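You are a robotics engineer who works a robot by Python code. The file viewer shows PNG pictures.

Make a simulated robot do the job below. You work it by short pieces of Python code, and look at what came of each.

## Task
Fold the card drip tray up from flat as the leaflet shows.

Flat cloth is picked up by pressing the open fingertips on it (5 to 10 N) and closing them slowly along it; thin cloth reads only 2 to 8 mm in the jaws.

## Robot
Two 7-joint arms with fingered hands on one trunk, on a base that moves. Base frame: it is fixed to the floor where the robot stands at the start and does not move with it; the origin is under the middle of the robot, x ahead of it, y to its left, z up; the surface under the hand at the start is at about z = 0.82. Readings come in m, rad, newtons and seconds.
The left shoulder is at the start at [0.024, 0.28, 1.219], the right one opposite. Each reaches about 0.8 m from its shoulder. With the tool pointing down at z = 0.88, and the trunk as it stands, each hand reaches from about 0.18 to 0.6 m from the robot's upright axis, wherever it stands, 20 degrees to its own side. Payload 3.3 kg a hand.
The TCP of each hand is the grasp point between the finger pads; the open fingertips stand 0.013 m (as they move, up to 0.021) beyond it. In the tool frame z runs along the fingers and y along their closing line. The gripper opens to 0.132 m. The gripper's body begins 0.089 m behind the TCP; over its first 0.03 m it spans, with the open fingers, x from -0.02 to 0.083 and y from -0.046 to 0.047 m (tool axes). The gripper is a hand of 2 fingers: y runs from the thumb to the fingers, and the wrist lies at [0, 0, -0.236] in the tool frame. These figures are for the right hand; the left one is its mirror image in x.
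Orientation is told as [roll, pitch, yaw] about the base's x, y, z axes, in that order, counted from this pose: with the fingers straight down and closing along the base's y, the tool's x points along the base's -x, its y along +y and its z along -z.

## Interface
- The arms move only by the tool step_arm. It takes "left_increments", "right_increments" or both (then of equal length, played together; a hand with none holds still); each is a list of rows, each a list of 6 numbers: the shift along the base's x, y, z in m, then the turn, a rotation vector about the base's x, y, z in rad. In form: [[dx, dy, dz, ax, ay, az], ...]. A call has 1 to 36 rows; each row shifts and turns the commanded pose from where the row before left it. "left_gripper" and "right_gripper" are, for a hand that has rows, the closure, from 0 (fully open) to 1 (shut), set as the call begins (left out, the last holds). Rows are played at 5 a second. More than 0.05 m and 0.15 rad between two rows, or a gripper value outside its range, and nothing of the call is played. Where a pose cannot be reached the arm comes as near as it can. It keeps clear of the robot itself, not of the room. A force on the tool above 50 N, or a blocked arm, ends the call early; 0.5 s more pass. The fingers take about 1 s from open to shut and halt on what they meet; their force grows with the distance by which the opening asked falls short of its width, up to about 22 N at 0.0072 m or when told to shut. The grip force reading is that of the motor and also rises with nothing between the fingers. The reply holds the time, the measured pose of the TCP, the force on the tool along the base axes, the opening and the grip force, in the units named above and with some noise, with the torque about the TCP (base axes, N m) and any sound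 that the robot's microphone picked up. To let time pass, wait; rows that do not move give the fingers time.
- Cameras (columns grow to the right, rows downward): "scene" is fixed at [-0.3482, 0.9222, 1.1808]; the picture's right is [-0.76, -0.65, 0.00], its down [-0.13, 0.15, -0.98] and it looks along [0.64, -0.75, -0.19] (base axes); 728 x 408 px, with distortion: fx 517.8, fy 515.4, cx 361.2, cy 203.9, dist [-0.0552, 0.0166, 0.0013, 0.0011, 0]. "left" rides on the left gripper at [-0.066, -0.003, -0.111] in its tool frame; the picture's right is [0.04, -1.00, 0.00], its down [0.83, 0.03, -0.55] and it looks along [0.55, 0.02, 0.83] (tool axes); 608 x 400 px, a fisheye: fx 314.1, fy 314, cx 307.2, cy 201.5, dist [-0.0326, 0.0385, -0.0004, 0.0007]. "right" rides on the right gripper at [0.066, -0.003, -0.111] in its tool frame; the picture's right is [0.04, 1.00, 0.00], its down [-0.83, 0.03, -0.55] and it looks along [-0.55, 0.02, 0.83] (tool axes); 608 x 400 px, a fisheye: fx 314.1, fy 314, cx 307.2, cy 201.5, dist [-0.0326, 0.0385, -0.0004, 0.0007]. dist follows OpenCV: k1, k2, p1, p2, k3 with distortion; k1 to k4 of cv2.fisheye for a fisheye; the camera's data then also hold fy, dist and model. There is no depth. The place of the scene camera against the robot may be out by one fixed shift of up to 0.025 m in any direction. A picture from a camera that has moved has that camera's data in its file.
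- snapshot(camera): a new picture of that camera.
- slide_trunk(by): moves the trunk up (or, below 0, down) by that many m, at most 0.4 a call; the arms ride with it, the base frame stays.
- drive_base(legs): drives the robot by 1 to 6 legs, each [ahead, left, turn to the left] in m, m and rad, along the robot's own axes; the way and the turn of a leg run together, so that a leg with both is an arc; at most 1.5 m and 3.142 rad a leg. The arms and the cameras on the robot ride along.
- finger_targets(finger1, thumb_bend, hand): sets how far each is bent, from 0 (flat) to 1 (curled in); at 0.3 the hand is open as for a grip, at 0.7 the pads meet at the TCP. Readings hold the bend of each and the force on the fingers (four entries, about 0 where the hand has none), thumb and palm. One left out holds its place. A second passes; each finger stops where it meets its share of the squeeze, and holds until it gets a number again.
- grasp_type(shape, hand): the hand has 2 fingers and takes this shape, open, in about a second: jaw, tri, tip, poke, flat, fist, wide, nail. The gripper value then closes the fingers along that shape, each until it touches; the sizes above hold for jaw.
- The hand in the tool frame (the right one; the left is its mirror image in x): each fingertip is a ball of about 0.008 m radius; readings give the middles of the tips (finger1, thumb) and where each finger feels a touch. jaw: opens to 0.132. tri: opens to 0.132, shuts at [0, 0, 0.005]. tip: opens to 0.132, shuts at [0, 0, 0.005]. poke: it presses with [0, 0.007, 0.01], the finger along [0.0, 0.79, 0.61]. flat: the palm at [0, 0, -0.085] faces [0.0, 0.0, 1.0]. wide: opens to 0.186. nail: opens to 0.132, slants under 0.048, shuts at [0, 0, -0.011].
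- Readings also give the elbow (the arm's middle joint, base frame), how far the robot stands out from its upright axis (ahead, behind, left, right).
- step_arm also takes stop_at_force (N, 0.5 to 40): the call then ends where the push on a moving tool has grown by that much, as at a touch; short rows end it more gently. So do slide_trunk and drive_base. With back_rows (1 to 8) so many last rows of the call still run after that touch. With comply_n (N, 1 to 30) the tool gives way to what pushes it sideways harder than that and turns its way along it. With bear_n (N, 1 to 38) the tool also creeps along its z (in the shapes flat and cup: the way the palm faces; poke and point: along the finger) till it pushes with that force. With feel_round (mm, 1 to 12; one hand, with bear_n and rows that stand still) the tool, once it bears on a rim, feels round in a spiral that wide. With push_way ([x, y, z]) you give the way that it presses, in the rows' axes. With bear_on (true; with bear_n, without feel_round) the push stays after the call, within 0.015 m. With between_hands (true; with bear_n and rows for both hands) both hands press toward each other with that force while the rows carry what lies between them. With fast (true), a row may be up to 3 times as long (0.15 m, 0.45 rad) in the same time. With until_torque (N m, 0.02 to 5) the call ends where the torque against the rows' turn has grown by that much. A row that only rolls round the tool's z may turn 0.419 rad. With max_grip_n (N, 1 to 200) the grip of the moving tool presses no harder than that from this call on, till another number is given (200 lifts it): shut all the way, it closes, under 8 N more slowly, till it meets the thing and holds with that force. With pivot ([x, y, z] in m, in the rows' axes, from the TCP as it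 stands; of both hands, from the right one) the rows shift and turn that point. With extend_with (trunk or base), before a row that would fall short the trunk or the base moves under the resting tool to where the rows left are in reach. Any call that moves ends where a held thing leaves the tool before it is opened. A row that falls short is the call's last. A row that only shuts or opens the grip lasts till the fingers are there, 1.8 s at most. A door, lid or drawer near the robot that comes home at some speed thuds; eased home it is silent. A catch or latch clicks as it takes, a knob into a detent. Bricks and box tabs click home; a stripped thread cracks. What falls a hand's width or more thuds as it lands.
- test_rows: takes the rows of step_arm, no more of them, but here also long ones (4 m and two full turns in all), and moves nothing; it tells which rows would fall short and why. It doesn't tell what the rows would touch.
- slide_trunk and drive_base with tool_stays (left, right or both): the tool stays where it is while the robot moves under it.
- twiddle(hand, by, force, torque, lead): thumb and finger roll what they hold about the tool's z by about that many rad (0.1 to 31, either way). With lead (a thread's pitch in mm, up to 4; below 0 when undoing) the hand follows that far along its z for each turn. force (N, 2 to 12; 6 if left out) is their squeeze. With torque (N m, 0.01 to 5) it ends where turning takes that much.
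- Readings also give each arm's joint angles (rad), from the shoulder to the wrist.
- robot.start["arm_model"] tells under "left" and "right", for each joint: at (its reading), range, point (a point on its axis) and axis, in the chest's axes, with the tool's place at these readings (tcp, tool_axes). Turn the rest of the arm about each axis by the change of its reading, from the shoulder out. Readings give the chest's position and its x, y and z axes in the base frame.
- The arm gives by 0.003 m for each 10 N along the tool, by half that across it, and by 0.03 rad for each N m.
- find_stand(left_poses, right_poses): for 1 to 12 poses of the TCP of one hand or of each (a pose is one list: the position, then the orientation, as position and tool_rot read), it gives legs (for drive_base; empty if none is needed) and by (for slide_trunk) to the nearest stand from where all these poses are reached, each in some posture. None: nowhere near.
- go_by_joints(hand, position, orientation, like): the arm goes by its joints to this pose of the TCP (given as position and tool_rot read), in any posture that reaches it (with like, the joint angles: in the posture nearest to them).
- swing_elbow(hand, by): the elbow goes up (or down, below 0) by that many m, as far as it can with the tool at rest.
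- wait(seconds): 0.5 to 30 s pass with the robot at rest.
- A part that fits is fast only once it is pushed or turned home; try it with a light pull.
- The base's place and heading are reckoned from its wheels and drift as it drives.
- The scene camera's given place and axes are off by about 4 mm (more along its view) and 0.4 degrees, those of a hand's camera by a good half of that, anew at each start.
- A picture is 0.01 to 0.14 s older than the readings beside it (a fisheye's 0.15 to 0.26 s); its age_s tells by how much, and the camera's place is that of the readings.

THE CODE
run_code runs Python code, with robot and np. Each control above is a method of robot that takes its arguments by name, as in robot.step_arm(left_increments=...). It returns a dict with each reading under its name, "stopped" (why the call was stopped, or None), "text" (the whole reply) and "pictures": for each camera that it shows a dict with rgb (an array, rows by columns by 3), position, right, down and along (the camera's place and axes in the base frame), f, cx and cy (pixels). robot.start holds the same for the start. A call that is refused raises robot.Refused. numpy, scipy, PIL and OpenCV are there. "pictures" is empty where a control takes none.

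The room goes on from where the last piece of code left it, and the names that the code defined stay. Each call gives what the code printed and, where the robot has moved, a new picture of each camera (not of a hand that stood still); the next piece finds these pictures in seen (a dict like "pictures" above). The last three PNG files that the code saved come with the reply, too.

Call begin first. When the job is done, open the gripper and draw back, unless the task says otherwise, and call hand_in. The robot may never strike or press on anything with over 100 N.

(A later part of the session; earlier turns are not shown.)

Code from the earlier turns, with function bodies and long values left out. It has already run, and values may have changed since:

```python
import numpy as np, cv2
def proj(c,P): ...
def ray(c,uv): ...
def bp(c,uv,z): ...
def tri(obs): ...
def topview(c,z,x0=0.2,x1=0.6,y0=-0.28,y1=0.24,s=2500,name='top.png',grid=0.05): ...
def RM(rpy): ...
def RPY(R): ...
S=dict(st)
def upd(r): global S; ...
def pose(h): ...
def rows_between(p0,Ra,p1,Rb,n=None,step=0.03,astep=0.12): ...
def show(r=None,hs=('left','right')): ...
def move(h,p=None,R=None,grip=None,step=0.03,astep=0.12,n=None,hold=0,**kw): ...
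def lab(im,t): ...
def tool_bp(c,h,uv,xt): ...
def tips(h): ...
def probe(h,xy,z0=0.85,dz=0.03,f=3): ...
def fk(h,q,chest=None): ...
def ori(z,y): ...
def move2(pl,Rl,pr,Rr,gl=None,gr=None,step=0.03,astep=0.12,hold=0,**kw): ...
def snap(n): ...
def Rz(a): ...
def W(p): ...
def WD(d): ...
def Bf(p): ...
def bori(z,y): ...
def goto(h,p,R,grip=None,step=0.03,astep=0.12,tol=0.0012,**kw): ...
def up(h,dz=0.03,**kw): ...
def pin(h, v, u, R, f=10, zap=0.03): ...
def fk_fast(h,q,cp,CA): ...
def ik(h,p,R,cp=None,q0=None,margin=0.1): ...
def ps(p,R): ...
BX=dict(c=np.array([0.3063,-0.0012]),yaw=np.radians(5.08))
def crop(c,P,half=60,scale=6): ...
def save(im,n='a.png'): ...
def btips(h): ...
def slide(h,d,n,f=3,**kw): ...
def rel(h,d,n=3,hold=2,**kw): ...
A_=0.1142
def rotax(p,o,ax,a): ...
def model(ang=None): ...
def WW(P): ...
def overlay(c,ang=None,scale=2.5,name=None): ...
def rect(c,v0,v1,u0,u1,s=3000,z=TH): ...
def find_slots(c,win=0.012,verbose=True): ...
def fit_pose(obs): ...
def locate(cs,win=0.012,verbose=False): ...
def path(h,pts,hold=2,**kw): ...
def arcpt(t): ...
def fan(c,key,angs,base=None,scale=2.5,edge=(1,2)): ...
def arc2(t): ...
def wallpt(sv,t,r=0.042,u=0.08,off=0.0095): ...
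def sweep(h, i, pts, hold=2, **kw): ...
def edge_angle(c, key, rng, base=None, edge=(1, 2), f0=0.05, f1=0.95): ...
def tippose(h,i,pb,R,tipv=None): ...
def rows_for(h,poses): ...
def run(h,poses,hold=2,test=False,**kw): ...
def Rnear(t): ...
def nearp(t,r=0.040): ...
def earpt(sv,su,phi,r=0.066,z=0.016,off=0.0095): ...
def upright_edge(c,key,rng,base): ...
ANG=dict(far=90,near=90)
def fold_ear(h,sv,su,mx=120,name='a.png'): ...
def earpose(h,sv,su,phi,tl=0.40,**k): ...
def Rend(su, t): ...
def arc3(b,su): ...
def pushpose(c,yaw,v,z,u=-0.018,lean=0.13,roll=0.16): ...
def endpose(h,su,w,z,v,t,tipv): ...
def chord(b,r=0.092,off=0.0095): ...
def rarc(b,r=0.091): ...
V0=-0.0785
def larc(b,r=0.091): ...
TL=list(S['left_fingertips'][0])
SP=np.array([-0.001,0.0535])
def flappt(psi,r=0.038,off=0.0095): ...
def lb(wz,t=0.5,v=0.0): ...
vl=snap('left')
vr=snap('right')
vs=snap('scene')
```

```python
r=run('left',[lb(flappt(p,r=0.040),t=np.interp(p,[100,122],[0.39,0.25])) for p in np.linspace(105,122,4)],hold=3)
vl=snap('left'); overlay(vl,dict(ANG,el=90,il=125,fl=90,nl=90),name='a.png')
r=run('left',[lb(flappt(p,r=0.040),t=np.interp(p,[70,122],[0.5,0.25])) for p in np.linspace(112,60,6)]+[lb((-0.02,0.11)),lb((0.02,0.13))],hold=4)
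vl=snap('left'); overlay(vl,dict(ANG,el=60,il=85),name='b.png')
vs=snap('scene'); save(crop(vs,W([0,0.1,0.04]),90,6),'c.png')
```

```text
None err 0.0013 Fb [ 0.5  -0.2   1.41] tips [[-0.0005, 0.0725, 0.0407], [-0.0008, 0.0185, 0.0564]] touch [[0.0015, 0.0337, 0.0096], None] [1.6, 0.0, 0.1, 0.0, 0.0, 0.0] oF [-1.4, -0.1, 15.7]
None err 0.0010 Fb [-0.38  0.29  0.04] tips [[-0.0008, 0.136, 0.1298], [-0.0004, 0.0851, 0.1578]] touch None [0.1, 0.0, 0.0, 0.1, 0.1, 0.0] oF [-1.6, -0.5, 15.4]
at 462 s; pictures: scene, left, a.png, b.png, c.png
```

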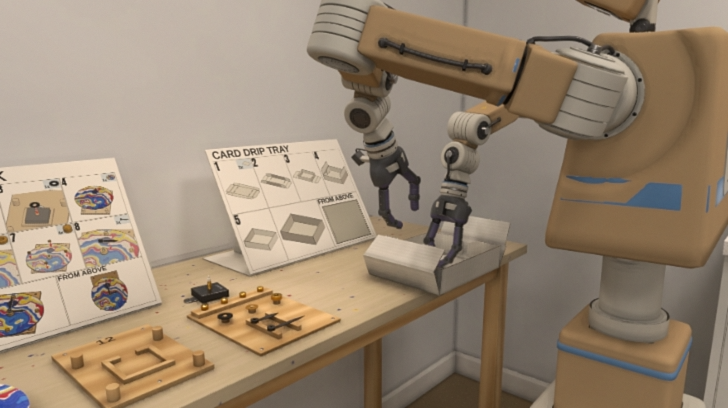

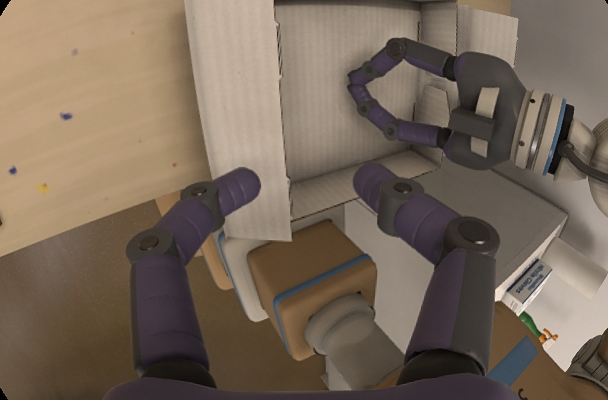

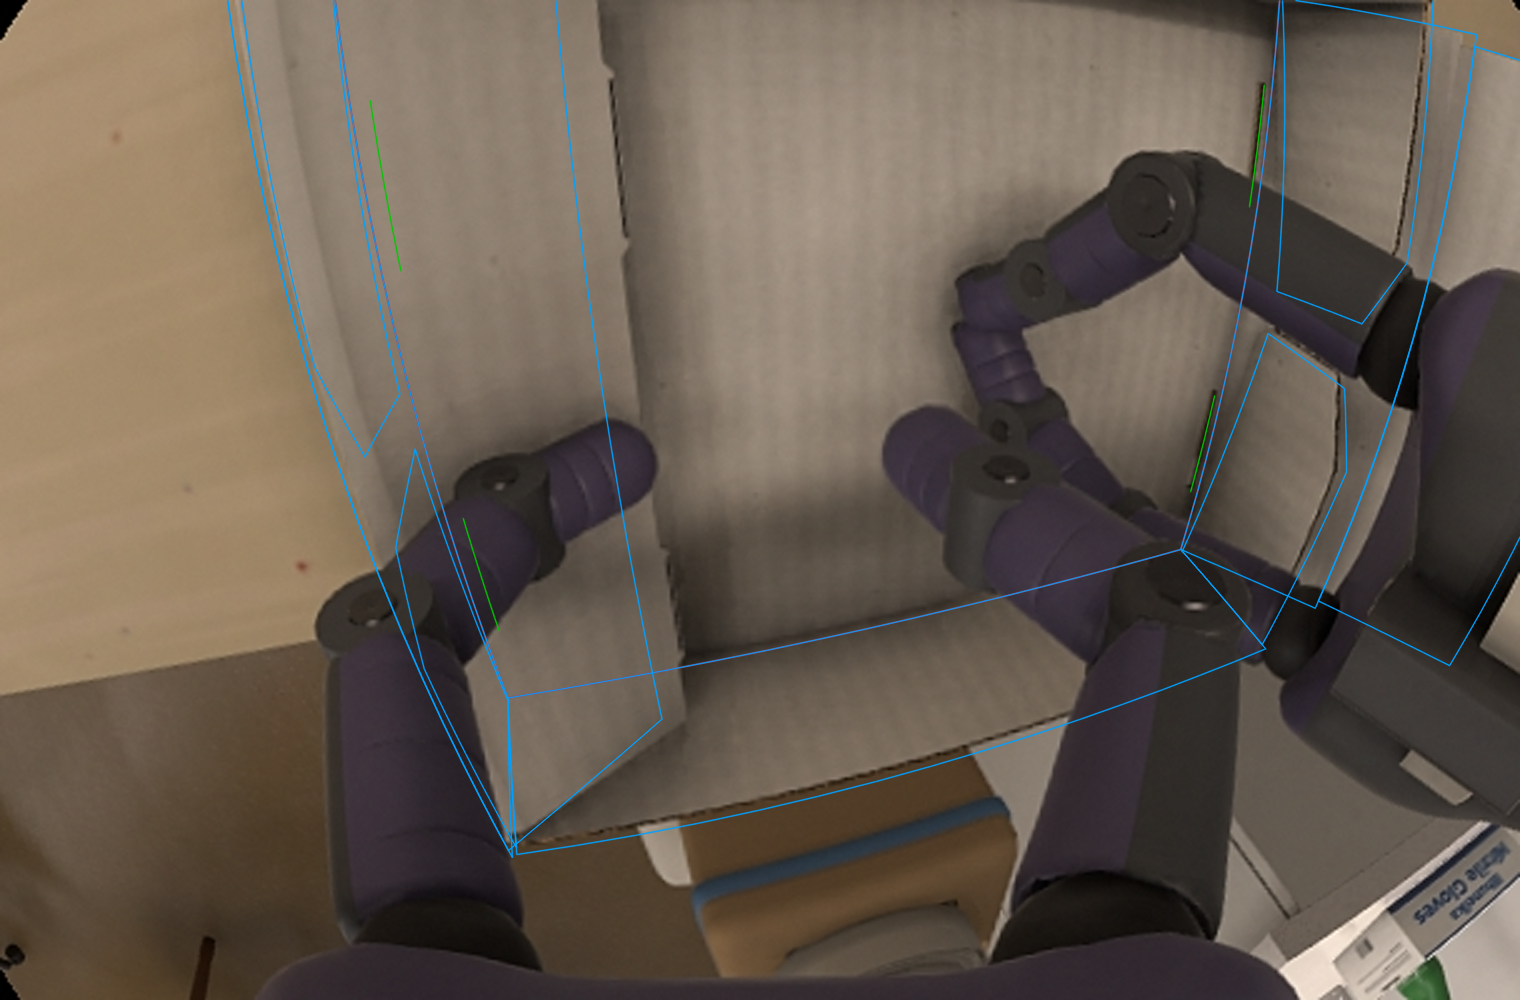

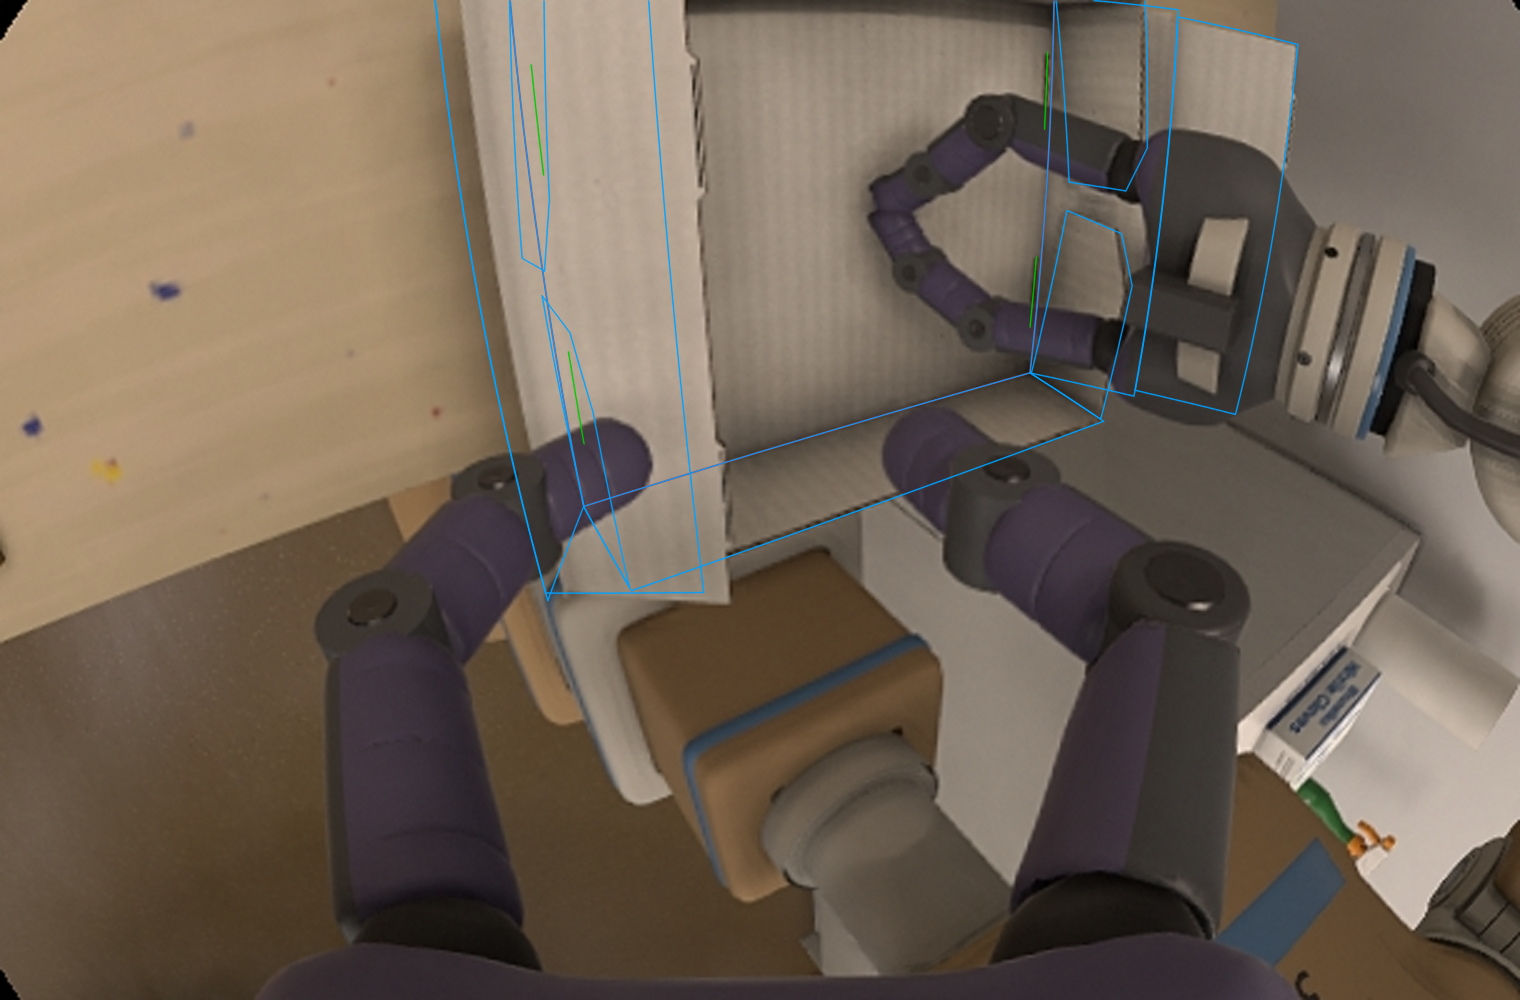

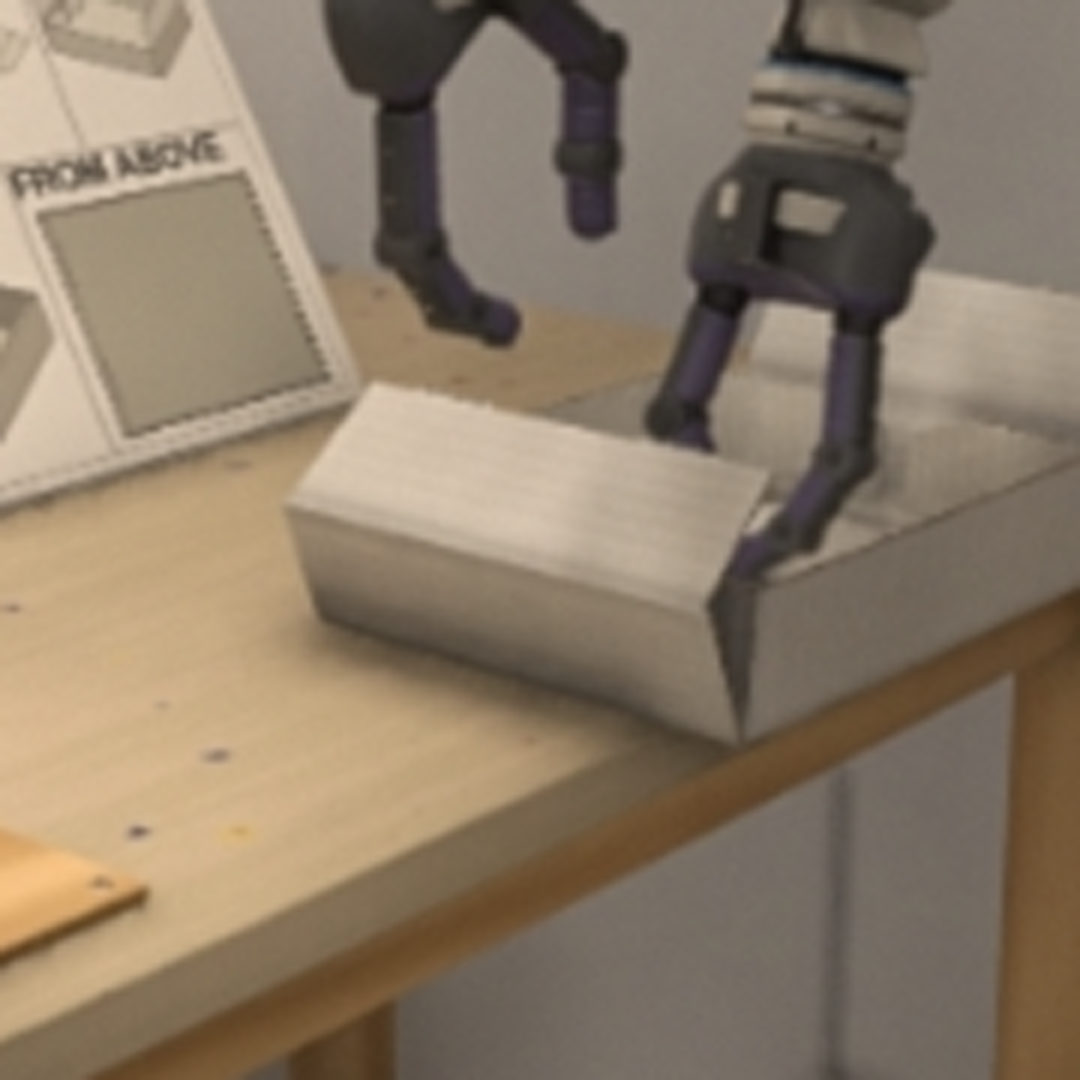

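```python
def pinchpose(su,O,I,v=0.0):
    O=np.array(O);I=np.array(I); d=np.linalg.norm(O-I); t=np.arctan2(I[1]-O[1],O[0]-I[0]); m=(O+I)/2
    R=Rend(su,t); g=float(np.clip((0.0745-d/2)/0.067,0,1))
    return (W([v,su*(A_+m[0]),m[1]])-R@np.array([0,0,0.005]),R),g
def wz(h,su):
    T=[Bf(t) for t in tips(h)]; T=T if su>0 else T[::-1]
    return [np.round([su*t[1]-A_,t[2]],4).tolist() for t in T]
def pstep(h,su,O,I,n=4,hold=3,v=0.0,**kw):
    (p,R),g=pinchpose(su,O,I,v)
    p0,Ra=pose(h); rows=rows_between(p0,Ra,p,R,None,0.02,0.1)
    if len(rows)<n: rows=rows_between(p0,Ra,p,R,n)
    r=upd(robot.step_arm(**{h+'_increments':rows+[[0]*6]*hold,h+'_gripper':g},**kw))
    F=Rz(-BX['yaw'])@np.array(r.get(h+'_mean force',S[h+'_wrist_force']))
    print(r['stopped'],'g %.2f'%g,'O,I',wz(h,su),'Fw %.1f Fz %.1f'%(su*F[1],F[2]),'ff',S[h+'_finger forces'],'oF',S[('right' if h=='left' else 'left')+'_wrist_force'])
    for l in r['text'].split('\n'):
        if any(k in l for k in ('reach','sound','click','heard','micro')): print('   !!',l)
    return r
def Ipt(psi,r=0.036,off=0.0088):
    t=np.radians(psi); Sx=np.array([np.interp(psi,[80,180],[-0.002,-0.0044]),0.053])
    return Sx+r*np.array([-np.sin(t),np.cos(t)])+off*np.array([np.cos(t),np.sin(t)])
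seq=[((0.05,0.10),(-0.015,0.17)),((0.040,0.032),(-0.025,0.102)),((0.010,0.032),(-0.040,0.078)),((0.009,0.032),Ipt(100)),((0.009,0.03),Ipt(130)),((0.009,0.02),Ipt(175))]
run('left',[pinchpose(1,*s)[0] for s in seq],test=True)
r=pstep('left',1,*seq[0],hold=0); r=pstep('left',1,*seq[1])
r=pstep('left',1,(0.022,0.032),(-0.033,0.090),hold=1)
r=pstep('left',1,(0.011,0.032),(-0.040,0.078))
vl=snap('left'); overlay(vl,dict(ANG,el=90,il=82,fl=90,nl=90),name='a.png')
vs=snap('scene'); save(crop(vs,W([0,0.1,0.04]),90,6),'c.png')
```

```text
every row is in reach
left fingertips at the last pose, as now bent (base frame): [[0.235, 0.137, 0.841], [0.232, 0.08, 0.838]]
None g 0.40 O,I [[0.0498, 0.1003], [-0.0145, 0.1694]] Fw 0.2 Fz -0.5 ff [0.1, 0.0, 0.0, 0.0, 0.0, 0.0] oF [-1.4, -0.4, 15.5]
None g 0.40 O,I [[0.0401, 0.033], [-0.0242, 0.1021]] Fw 0.2 Fz -0.4 ff [0.0, 0.0, 0.0, 0.0, 0.0, 0.0] oF [-1.8, -0.9, 15.5]
None g 0.52 O,I [[0.0219, 0.0309], [-0.0334, 0.0913]] Fw 0.7 Fz -0.2 ff [0.2, 0.1, 0.0, 0.1, 0.0, 0.1] oF [-2.9, -1.1, 15.9]
None g 0.60 O,I [[0.0174, 0.0297], [-0.0365, 0.0774]] Fw 5.9 Fz 3.1 ff [15.0, 0.0, 0.0, 0.1, 10.2, 0.0] oF [-1.0, -2.0, 15.5]
at 468 s; pictures: scene, left, a.png, c.png
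```

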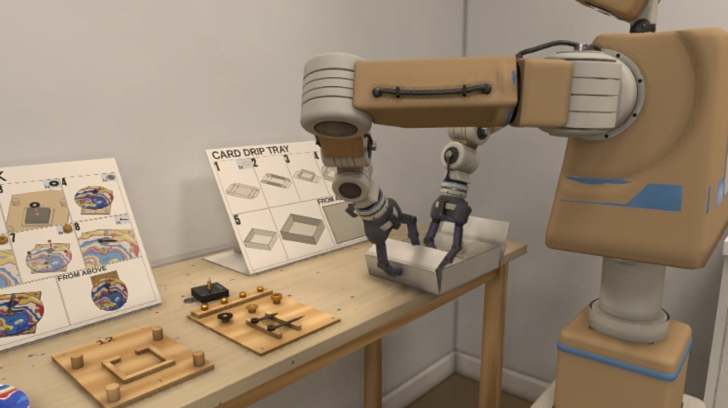

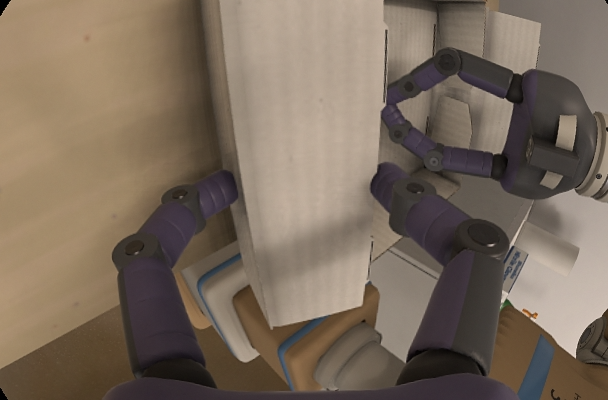

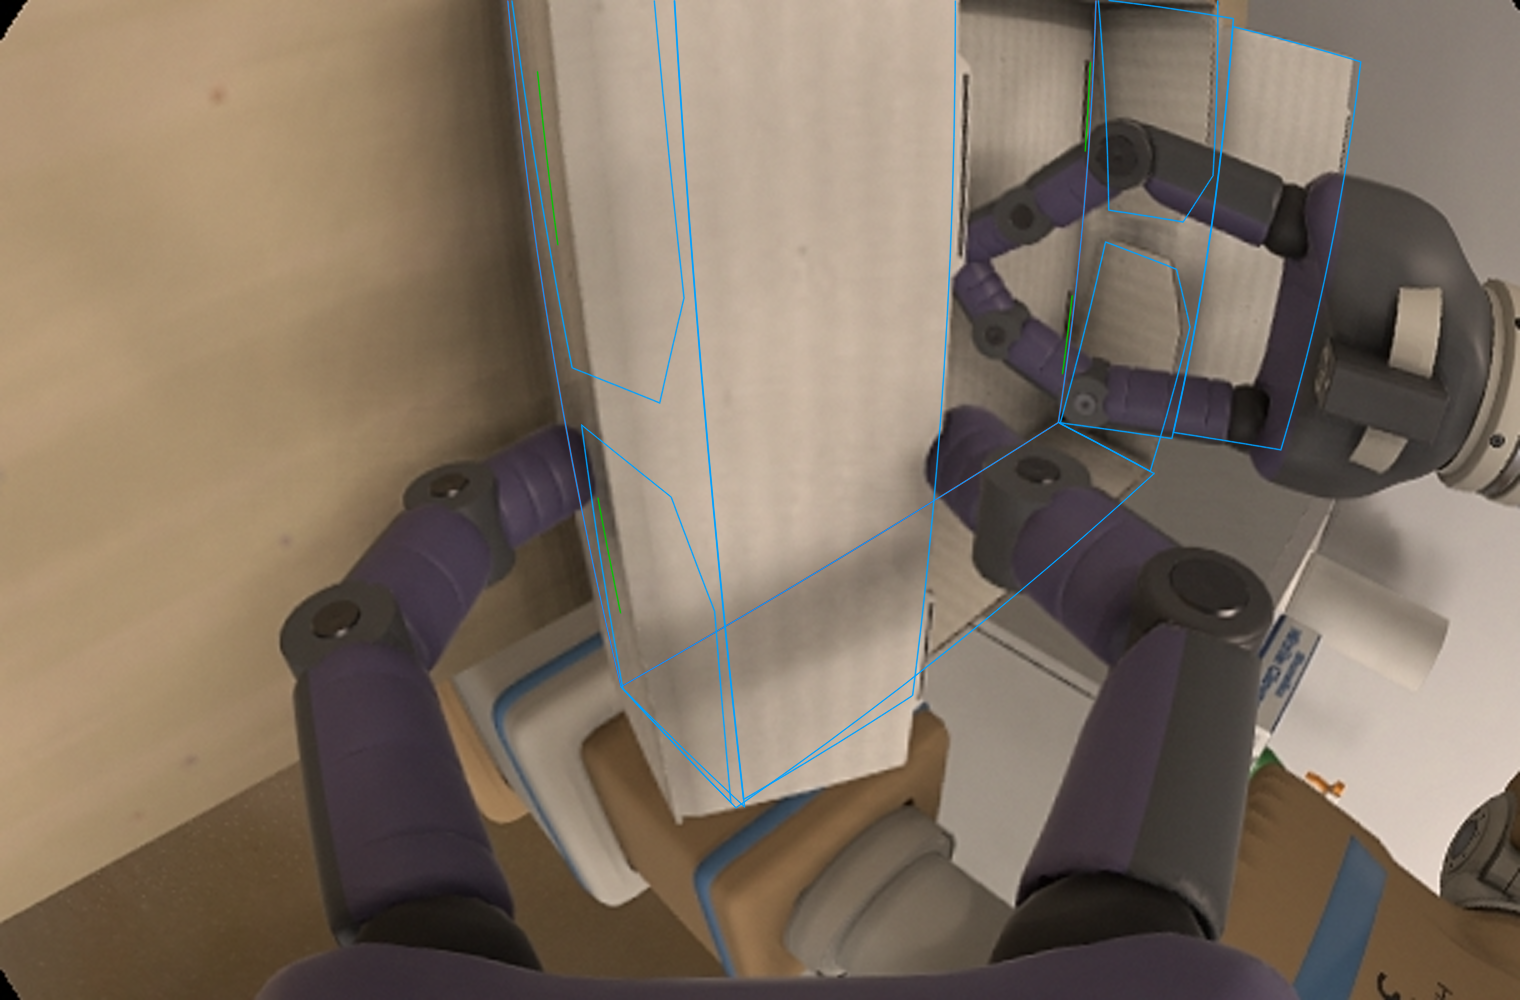

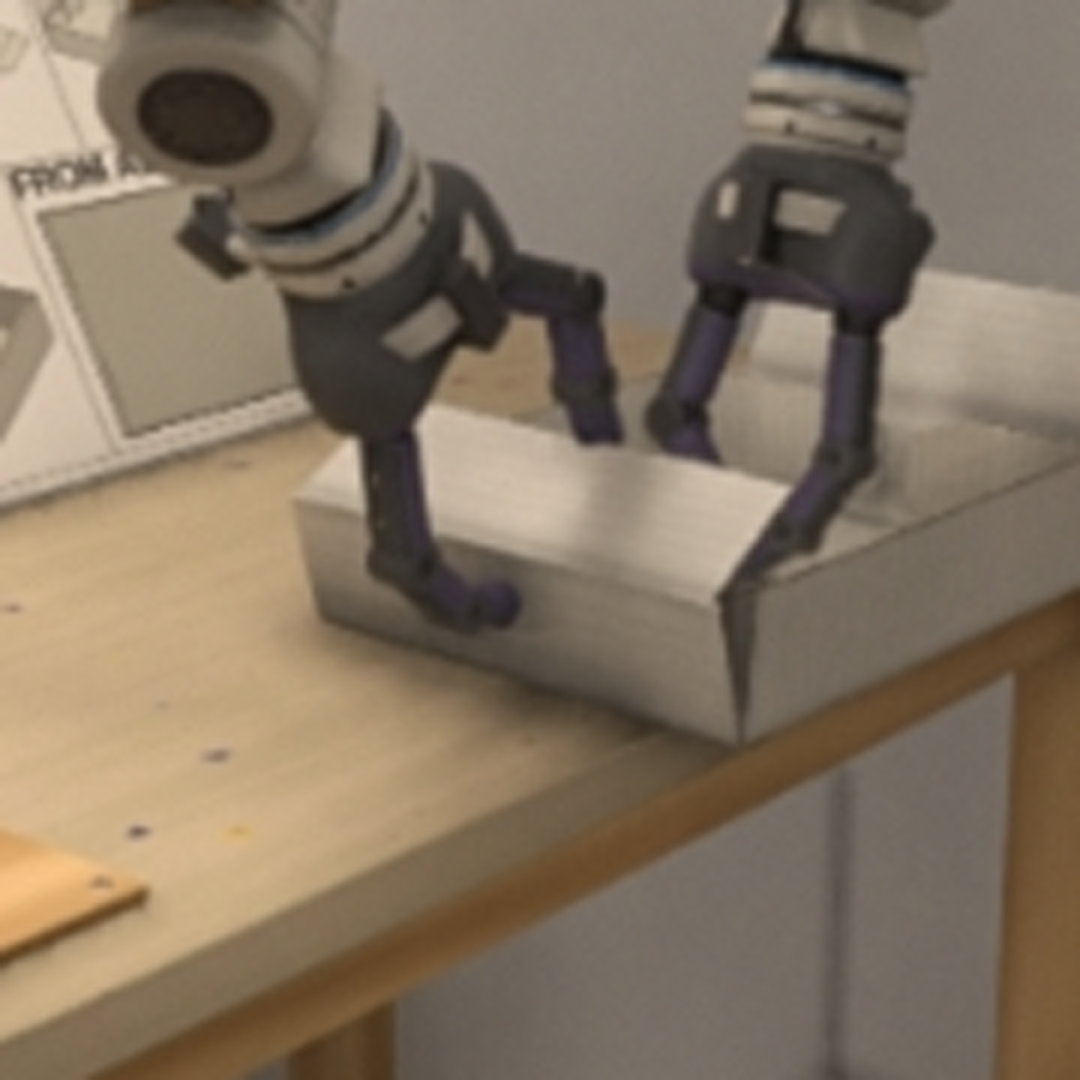

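```python
r=pstep('left',1,(0.024,0.032),(-0.035,0.108),hold=2)
r=pstep('left',1,(0.016,0.032),(-0.034,0.108),hold=1)
r=pstep('left',1,(0.0095,0.032),(-0.036,0.106),hold=3)
vl=snap('left'); overlay(vl,dict(ANG,el=90,il=82,fl=90,nl=90),name='a.png')
vs=snap('scene'); save(crop(vs,W([0,0.1,0.04]),90,6),'c.png')
```

```text
None g 0.39 O,I [[0.0203, 0.0326], [-0.0389, 0.1109]] Fw -0.0 Fz -0.1 ff [0.5, 0.1, 0.1, 0.1, 0.1, 0.0] oF [-1.8, -0.9, 16.1]
None g 0.43 O,I [[0.0188, 0.0298], [-0.0328, 0.1091]] Fw 0.7 Fz 0.4 ff [0.3, 0.1, 0.0, 0.1, 0.1, 0.0] oF [-1.4, -1.0, 16.0]
None g 0.46 O,I [[0.0109, 0.0297], [-0.0357, 0.1049]] Fw 1.5 Fz 0.8 ff [1.4, 0.0, 0.0, 0.1, 0.0, 0.0] oF [-2.4, -1.2, 15.3]
at 473 s; pictures: scene, left, a.png, c.png
```

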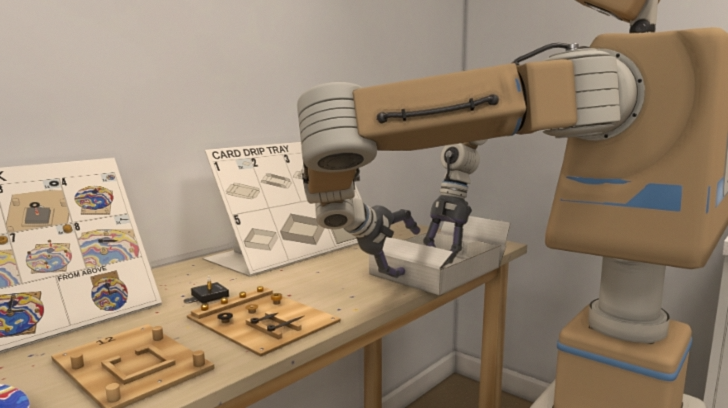

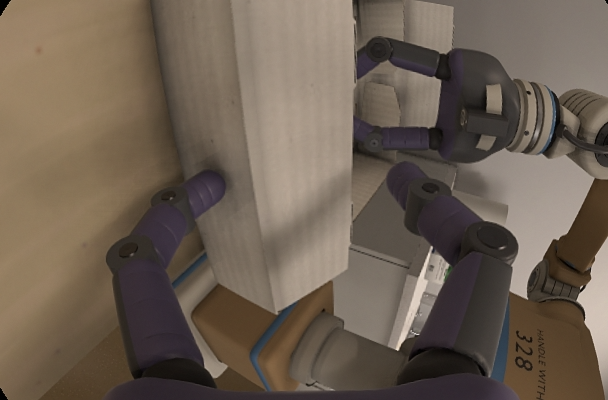

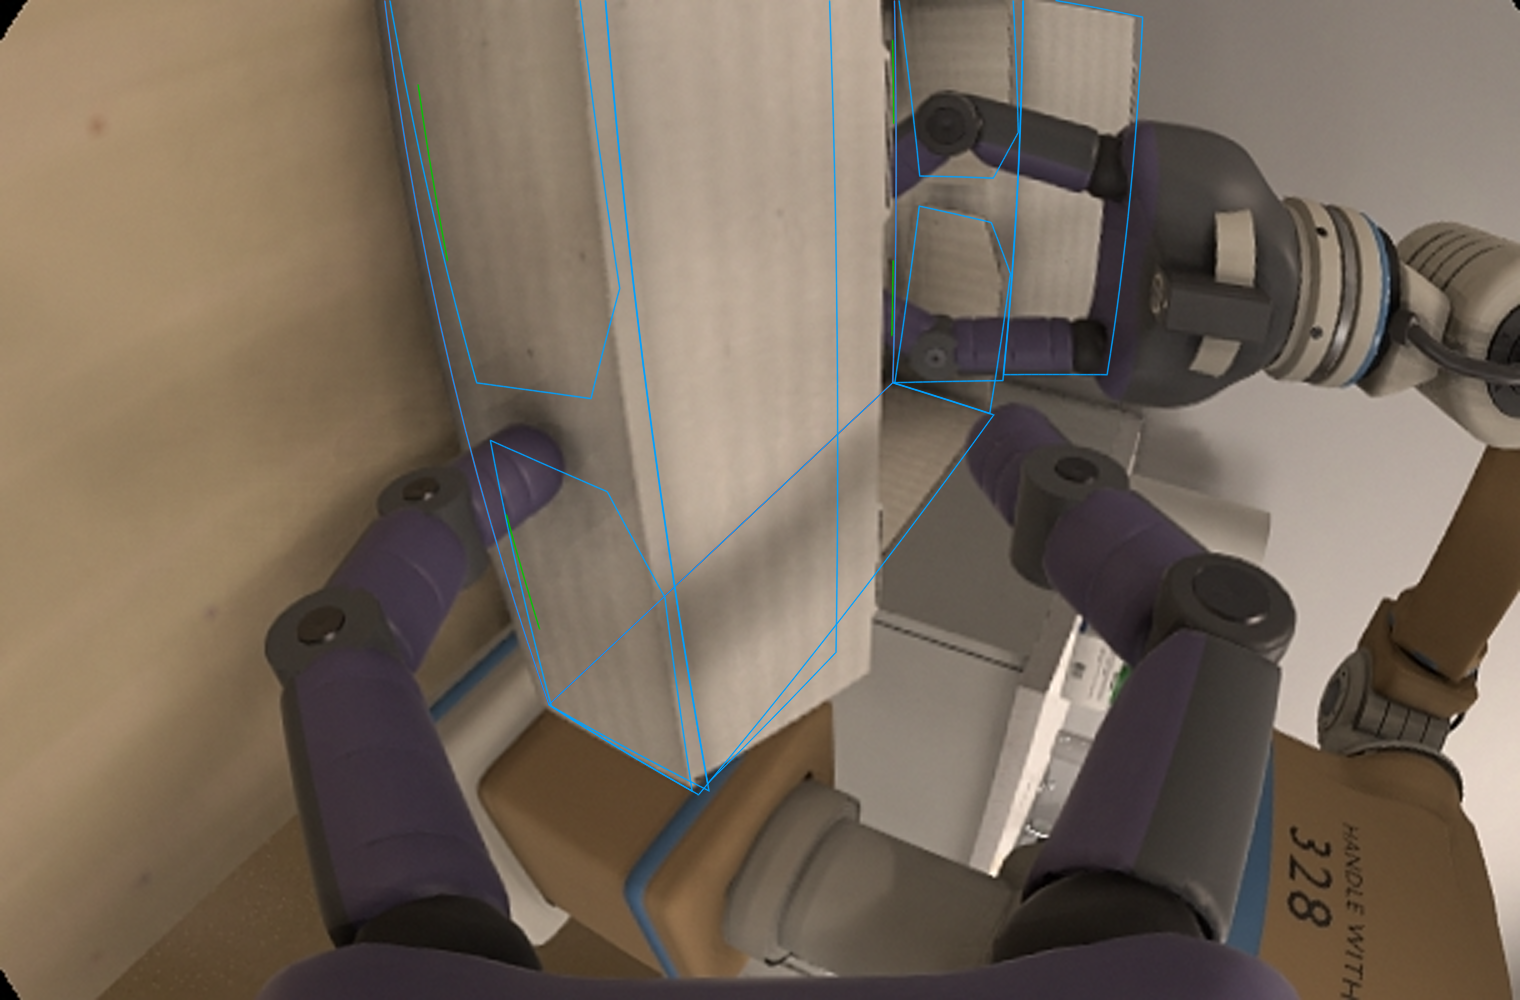

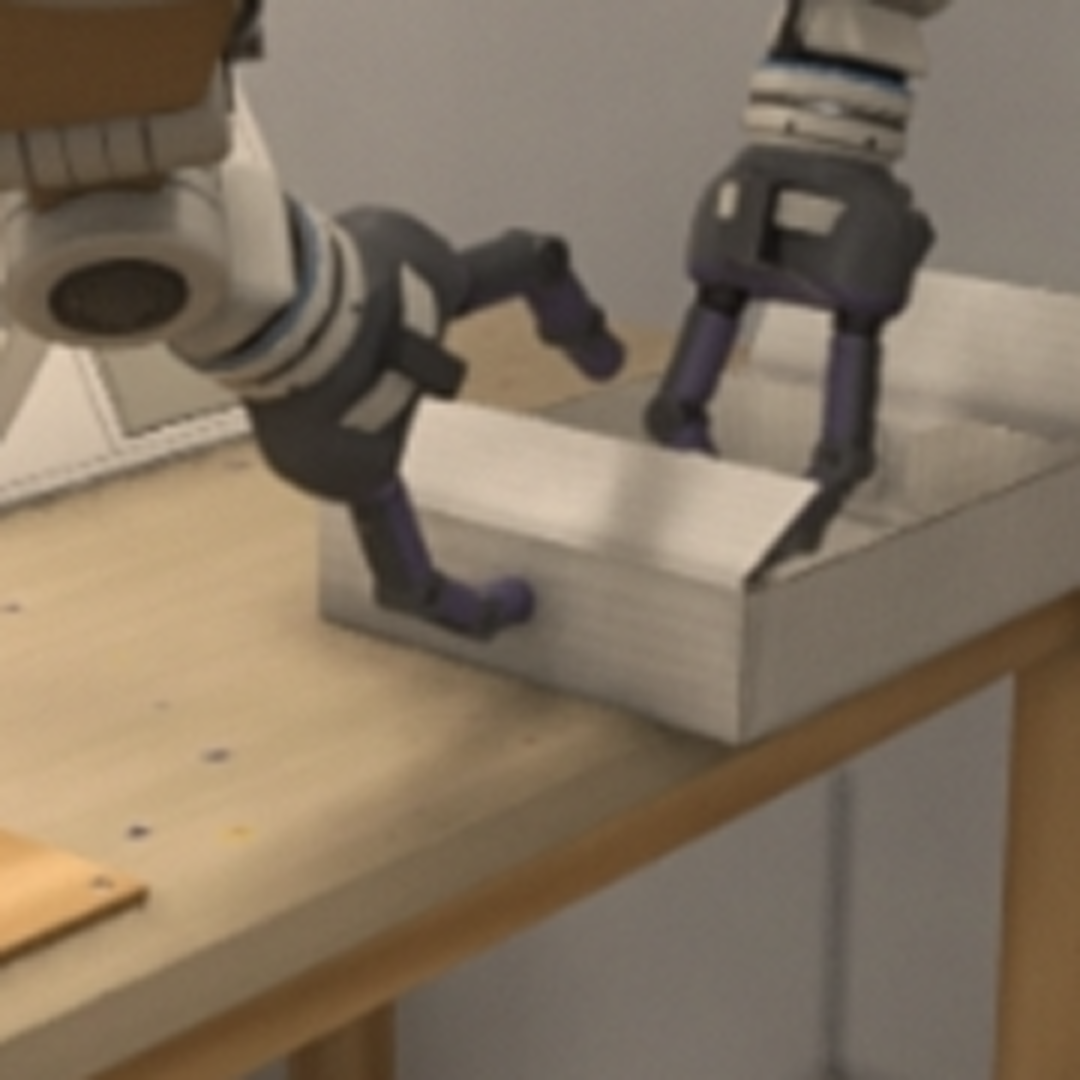

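```python
for I in [(-0.035,0.097),(-0.034,0.089),(-0.034,0.081),(-0.034,0.074)]:
    r=pstep('left',1,(0.0095,0.032),I,n=2,hold=1)
for psi in [82,92,102,112,122,134]:
    r=pstep('left',1,(0.009,np.interp(psi,[100,160],[0.032,0.024])),Ipt(psi),n=3,hold=2)
    if S['left_finger forces'][4]>8 or S['left_finger forces'][0]>12: break
vl=snap('left'); overlay(vl,dict(ANG,el=90,il=psi,fl=90,nl=90),name='a.png')
vr=snap('right'); overlay(vr,dict(ANG,el=90,il=psi,fl=90,nl=90),name='b.png')
vs=snap('scene'); save(crop(vs,W([0,0.1,0.04]),90,6),'c.png')
```

```text
None g 0.52 O,I [[0.01, 0.0313], [-0.0362, 0.0979]] Fw 1.4 Fz 0.0 ff [2.4, 0.0, 0.1, 0.0, 0.1, 0.0] oF [-1.3, -1.2, 15.1]
None g 0.58 O,I [[0.0099, 0.0319], [-0.0348, 0.0894]] Fw 2.0 Fz 0.6 ff [2.7, 0.0, 0.1, 0.0, 0.1, 0.1] oF [-2.2, -0.5, 15.8]
None g 0.62 O,I [[0.0105, 0.0305], [-0.0339, 0.0818]] Fw 1.7 Fz 0.2 ff [1.5, 0.0, 0.1, 0.0, 0.0, 0.1] oF [-1.1, -0.7, 15.9]
None g 0.66 O,I [[0.0093, 0.031], [-0.035, 0.0755]] Fw 0.6 Fz 0.5 ff [1.4, 0.0, 0.0, 0.0, 0.0, 0.0] oF [-1.9, -0.9, 15.5]
None g 0.68 O,I [[0.0073, 0.0344], [-0.0357, 0.069]] Fw 3.8 Fz 1.0 ff [3.3, 0.0, 0.1, 0.0, 0.3, 0.0] oF [-0.8, -2.0, 14.8]
None g 0.70 O,I [[0.0095, 0.031], [-0.041, 0.0612]] Fw 1.7 Fz 1.0 ff [1.6, 0.0, 0.1, 0.1, 0.7, 0.0] oF [-1.8, -2.2, 15.7]
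None g 0.71 O,I [[0.0088, 0.03], [-0.0401, 0.0535]] Fw 1.6 Fz 1.6 ff [2.1, 0.0, 0.1, 0.0, 1.1, 0.1] oF [-2.6, -1.8, 15.5]
None g 0.73 O,I [[0.0099, 0.0316], [-0.0386, 0.0503]] Fw 2.5 Fz 0.9 ff [2.1, 0.0, 0.0, 0.0, 0.8, 0.0] oF [-1.5, -0.4, 14.2]
None g 0.75 O,I [[0.0077, 0.0292], [-0.0371, 0.0439]] Fw 5.1 Fz 3.7 ff [5.5, 0.0, 0.1, 0.1, 1.4, 0.0] oF [-2.4, -1.1, 15.1]
None g 0.78 O,I [[0.0087, 0.0271], [-0.0323, 0.0352]] Fw 4.5 Fz 4.2 ff [5.8, 0.1, 0.0, 0.0, 2.1, 0.1] oF [-2.2, -1.4, 15.8]
at 485 s; pictures: scene, left, a.png, b.png, c.png
```

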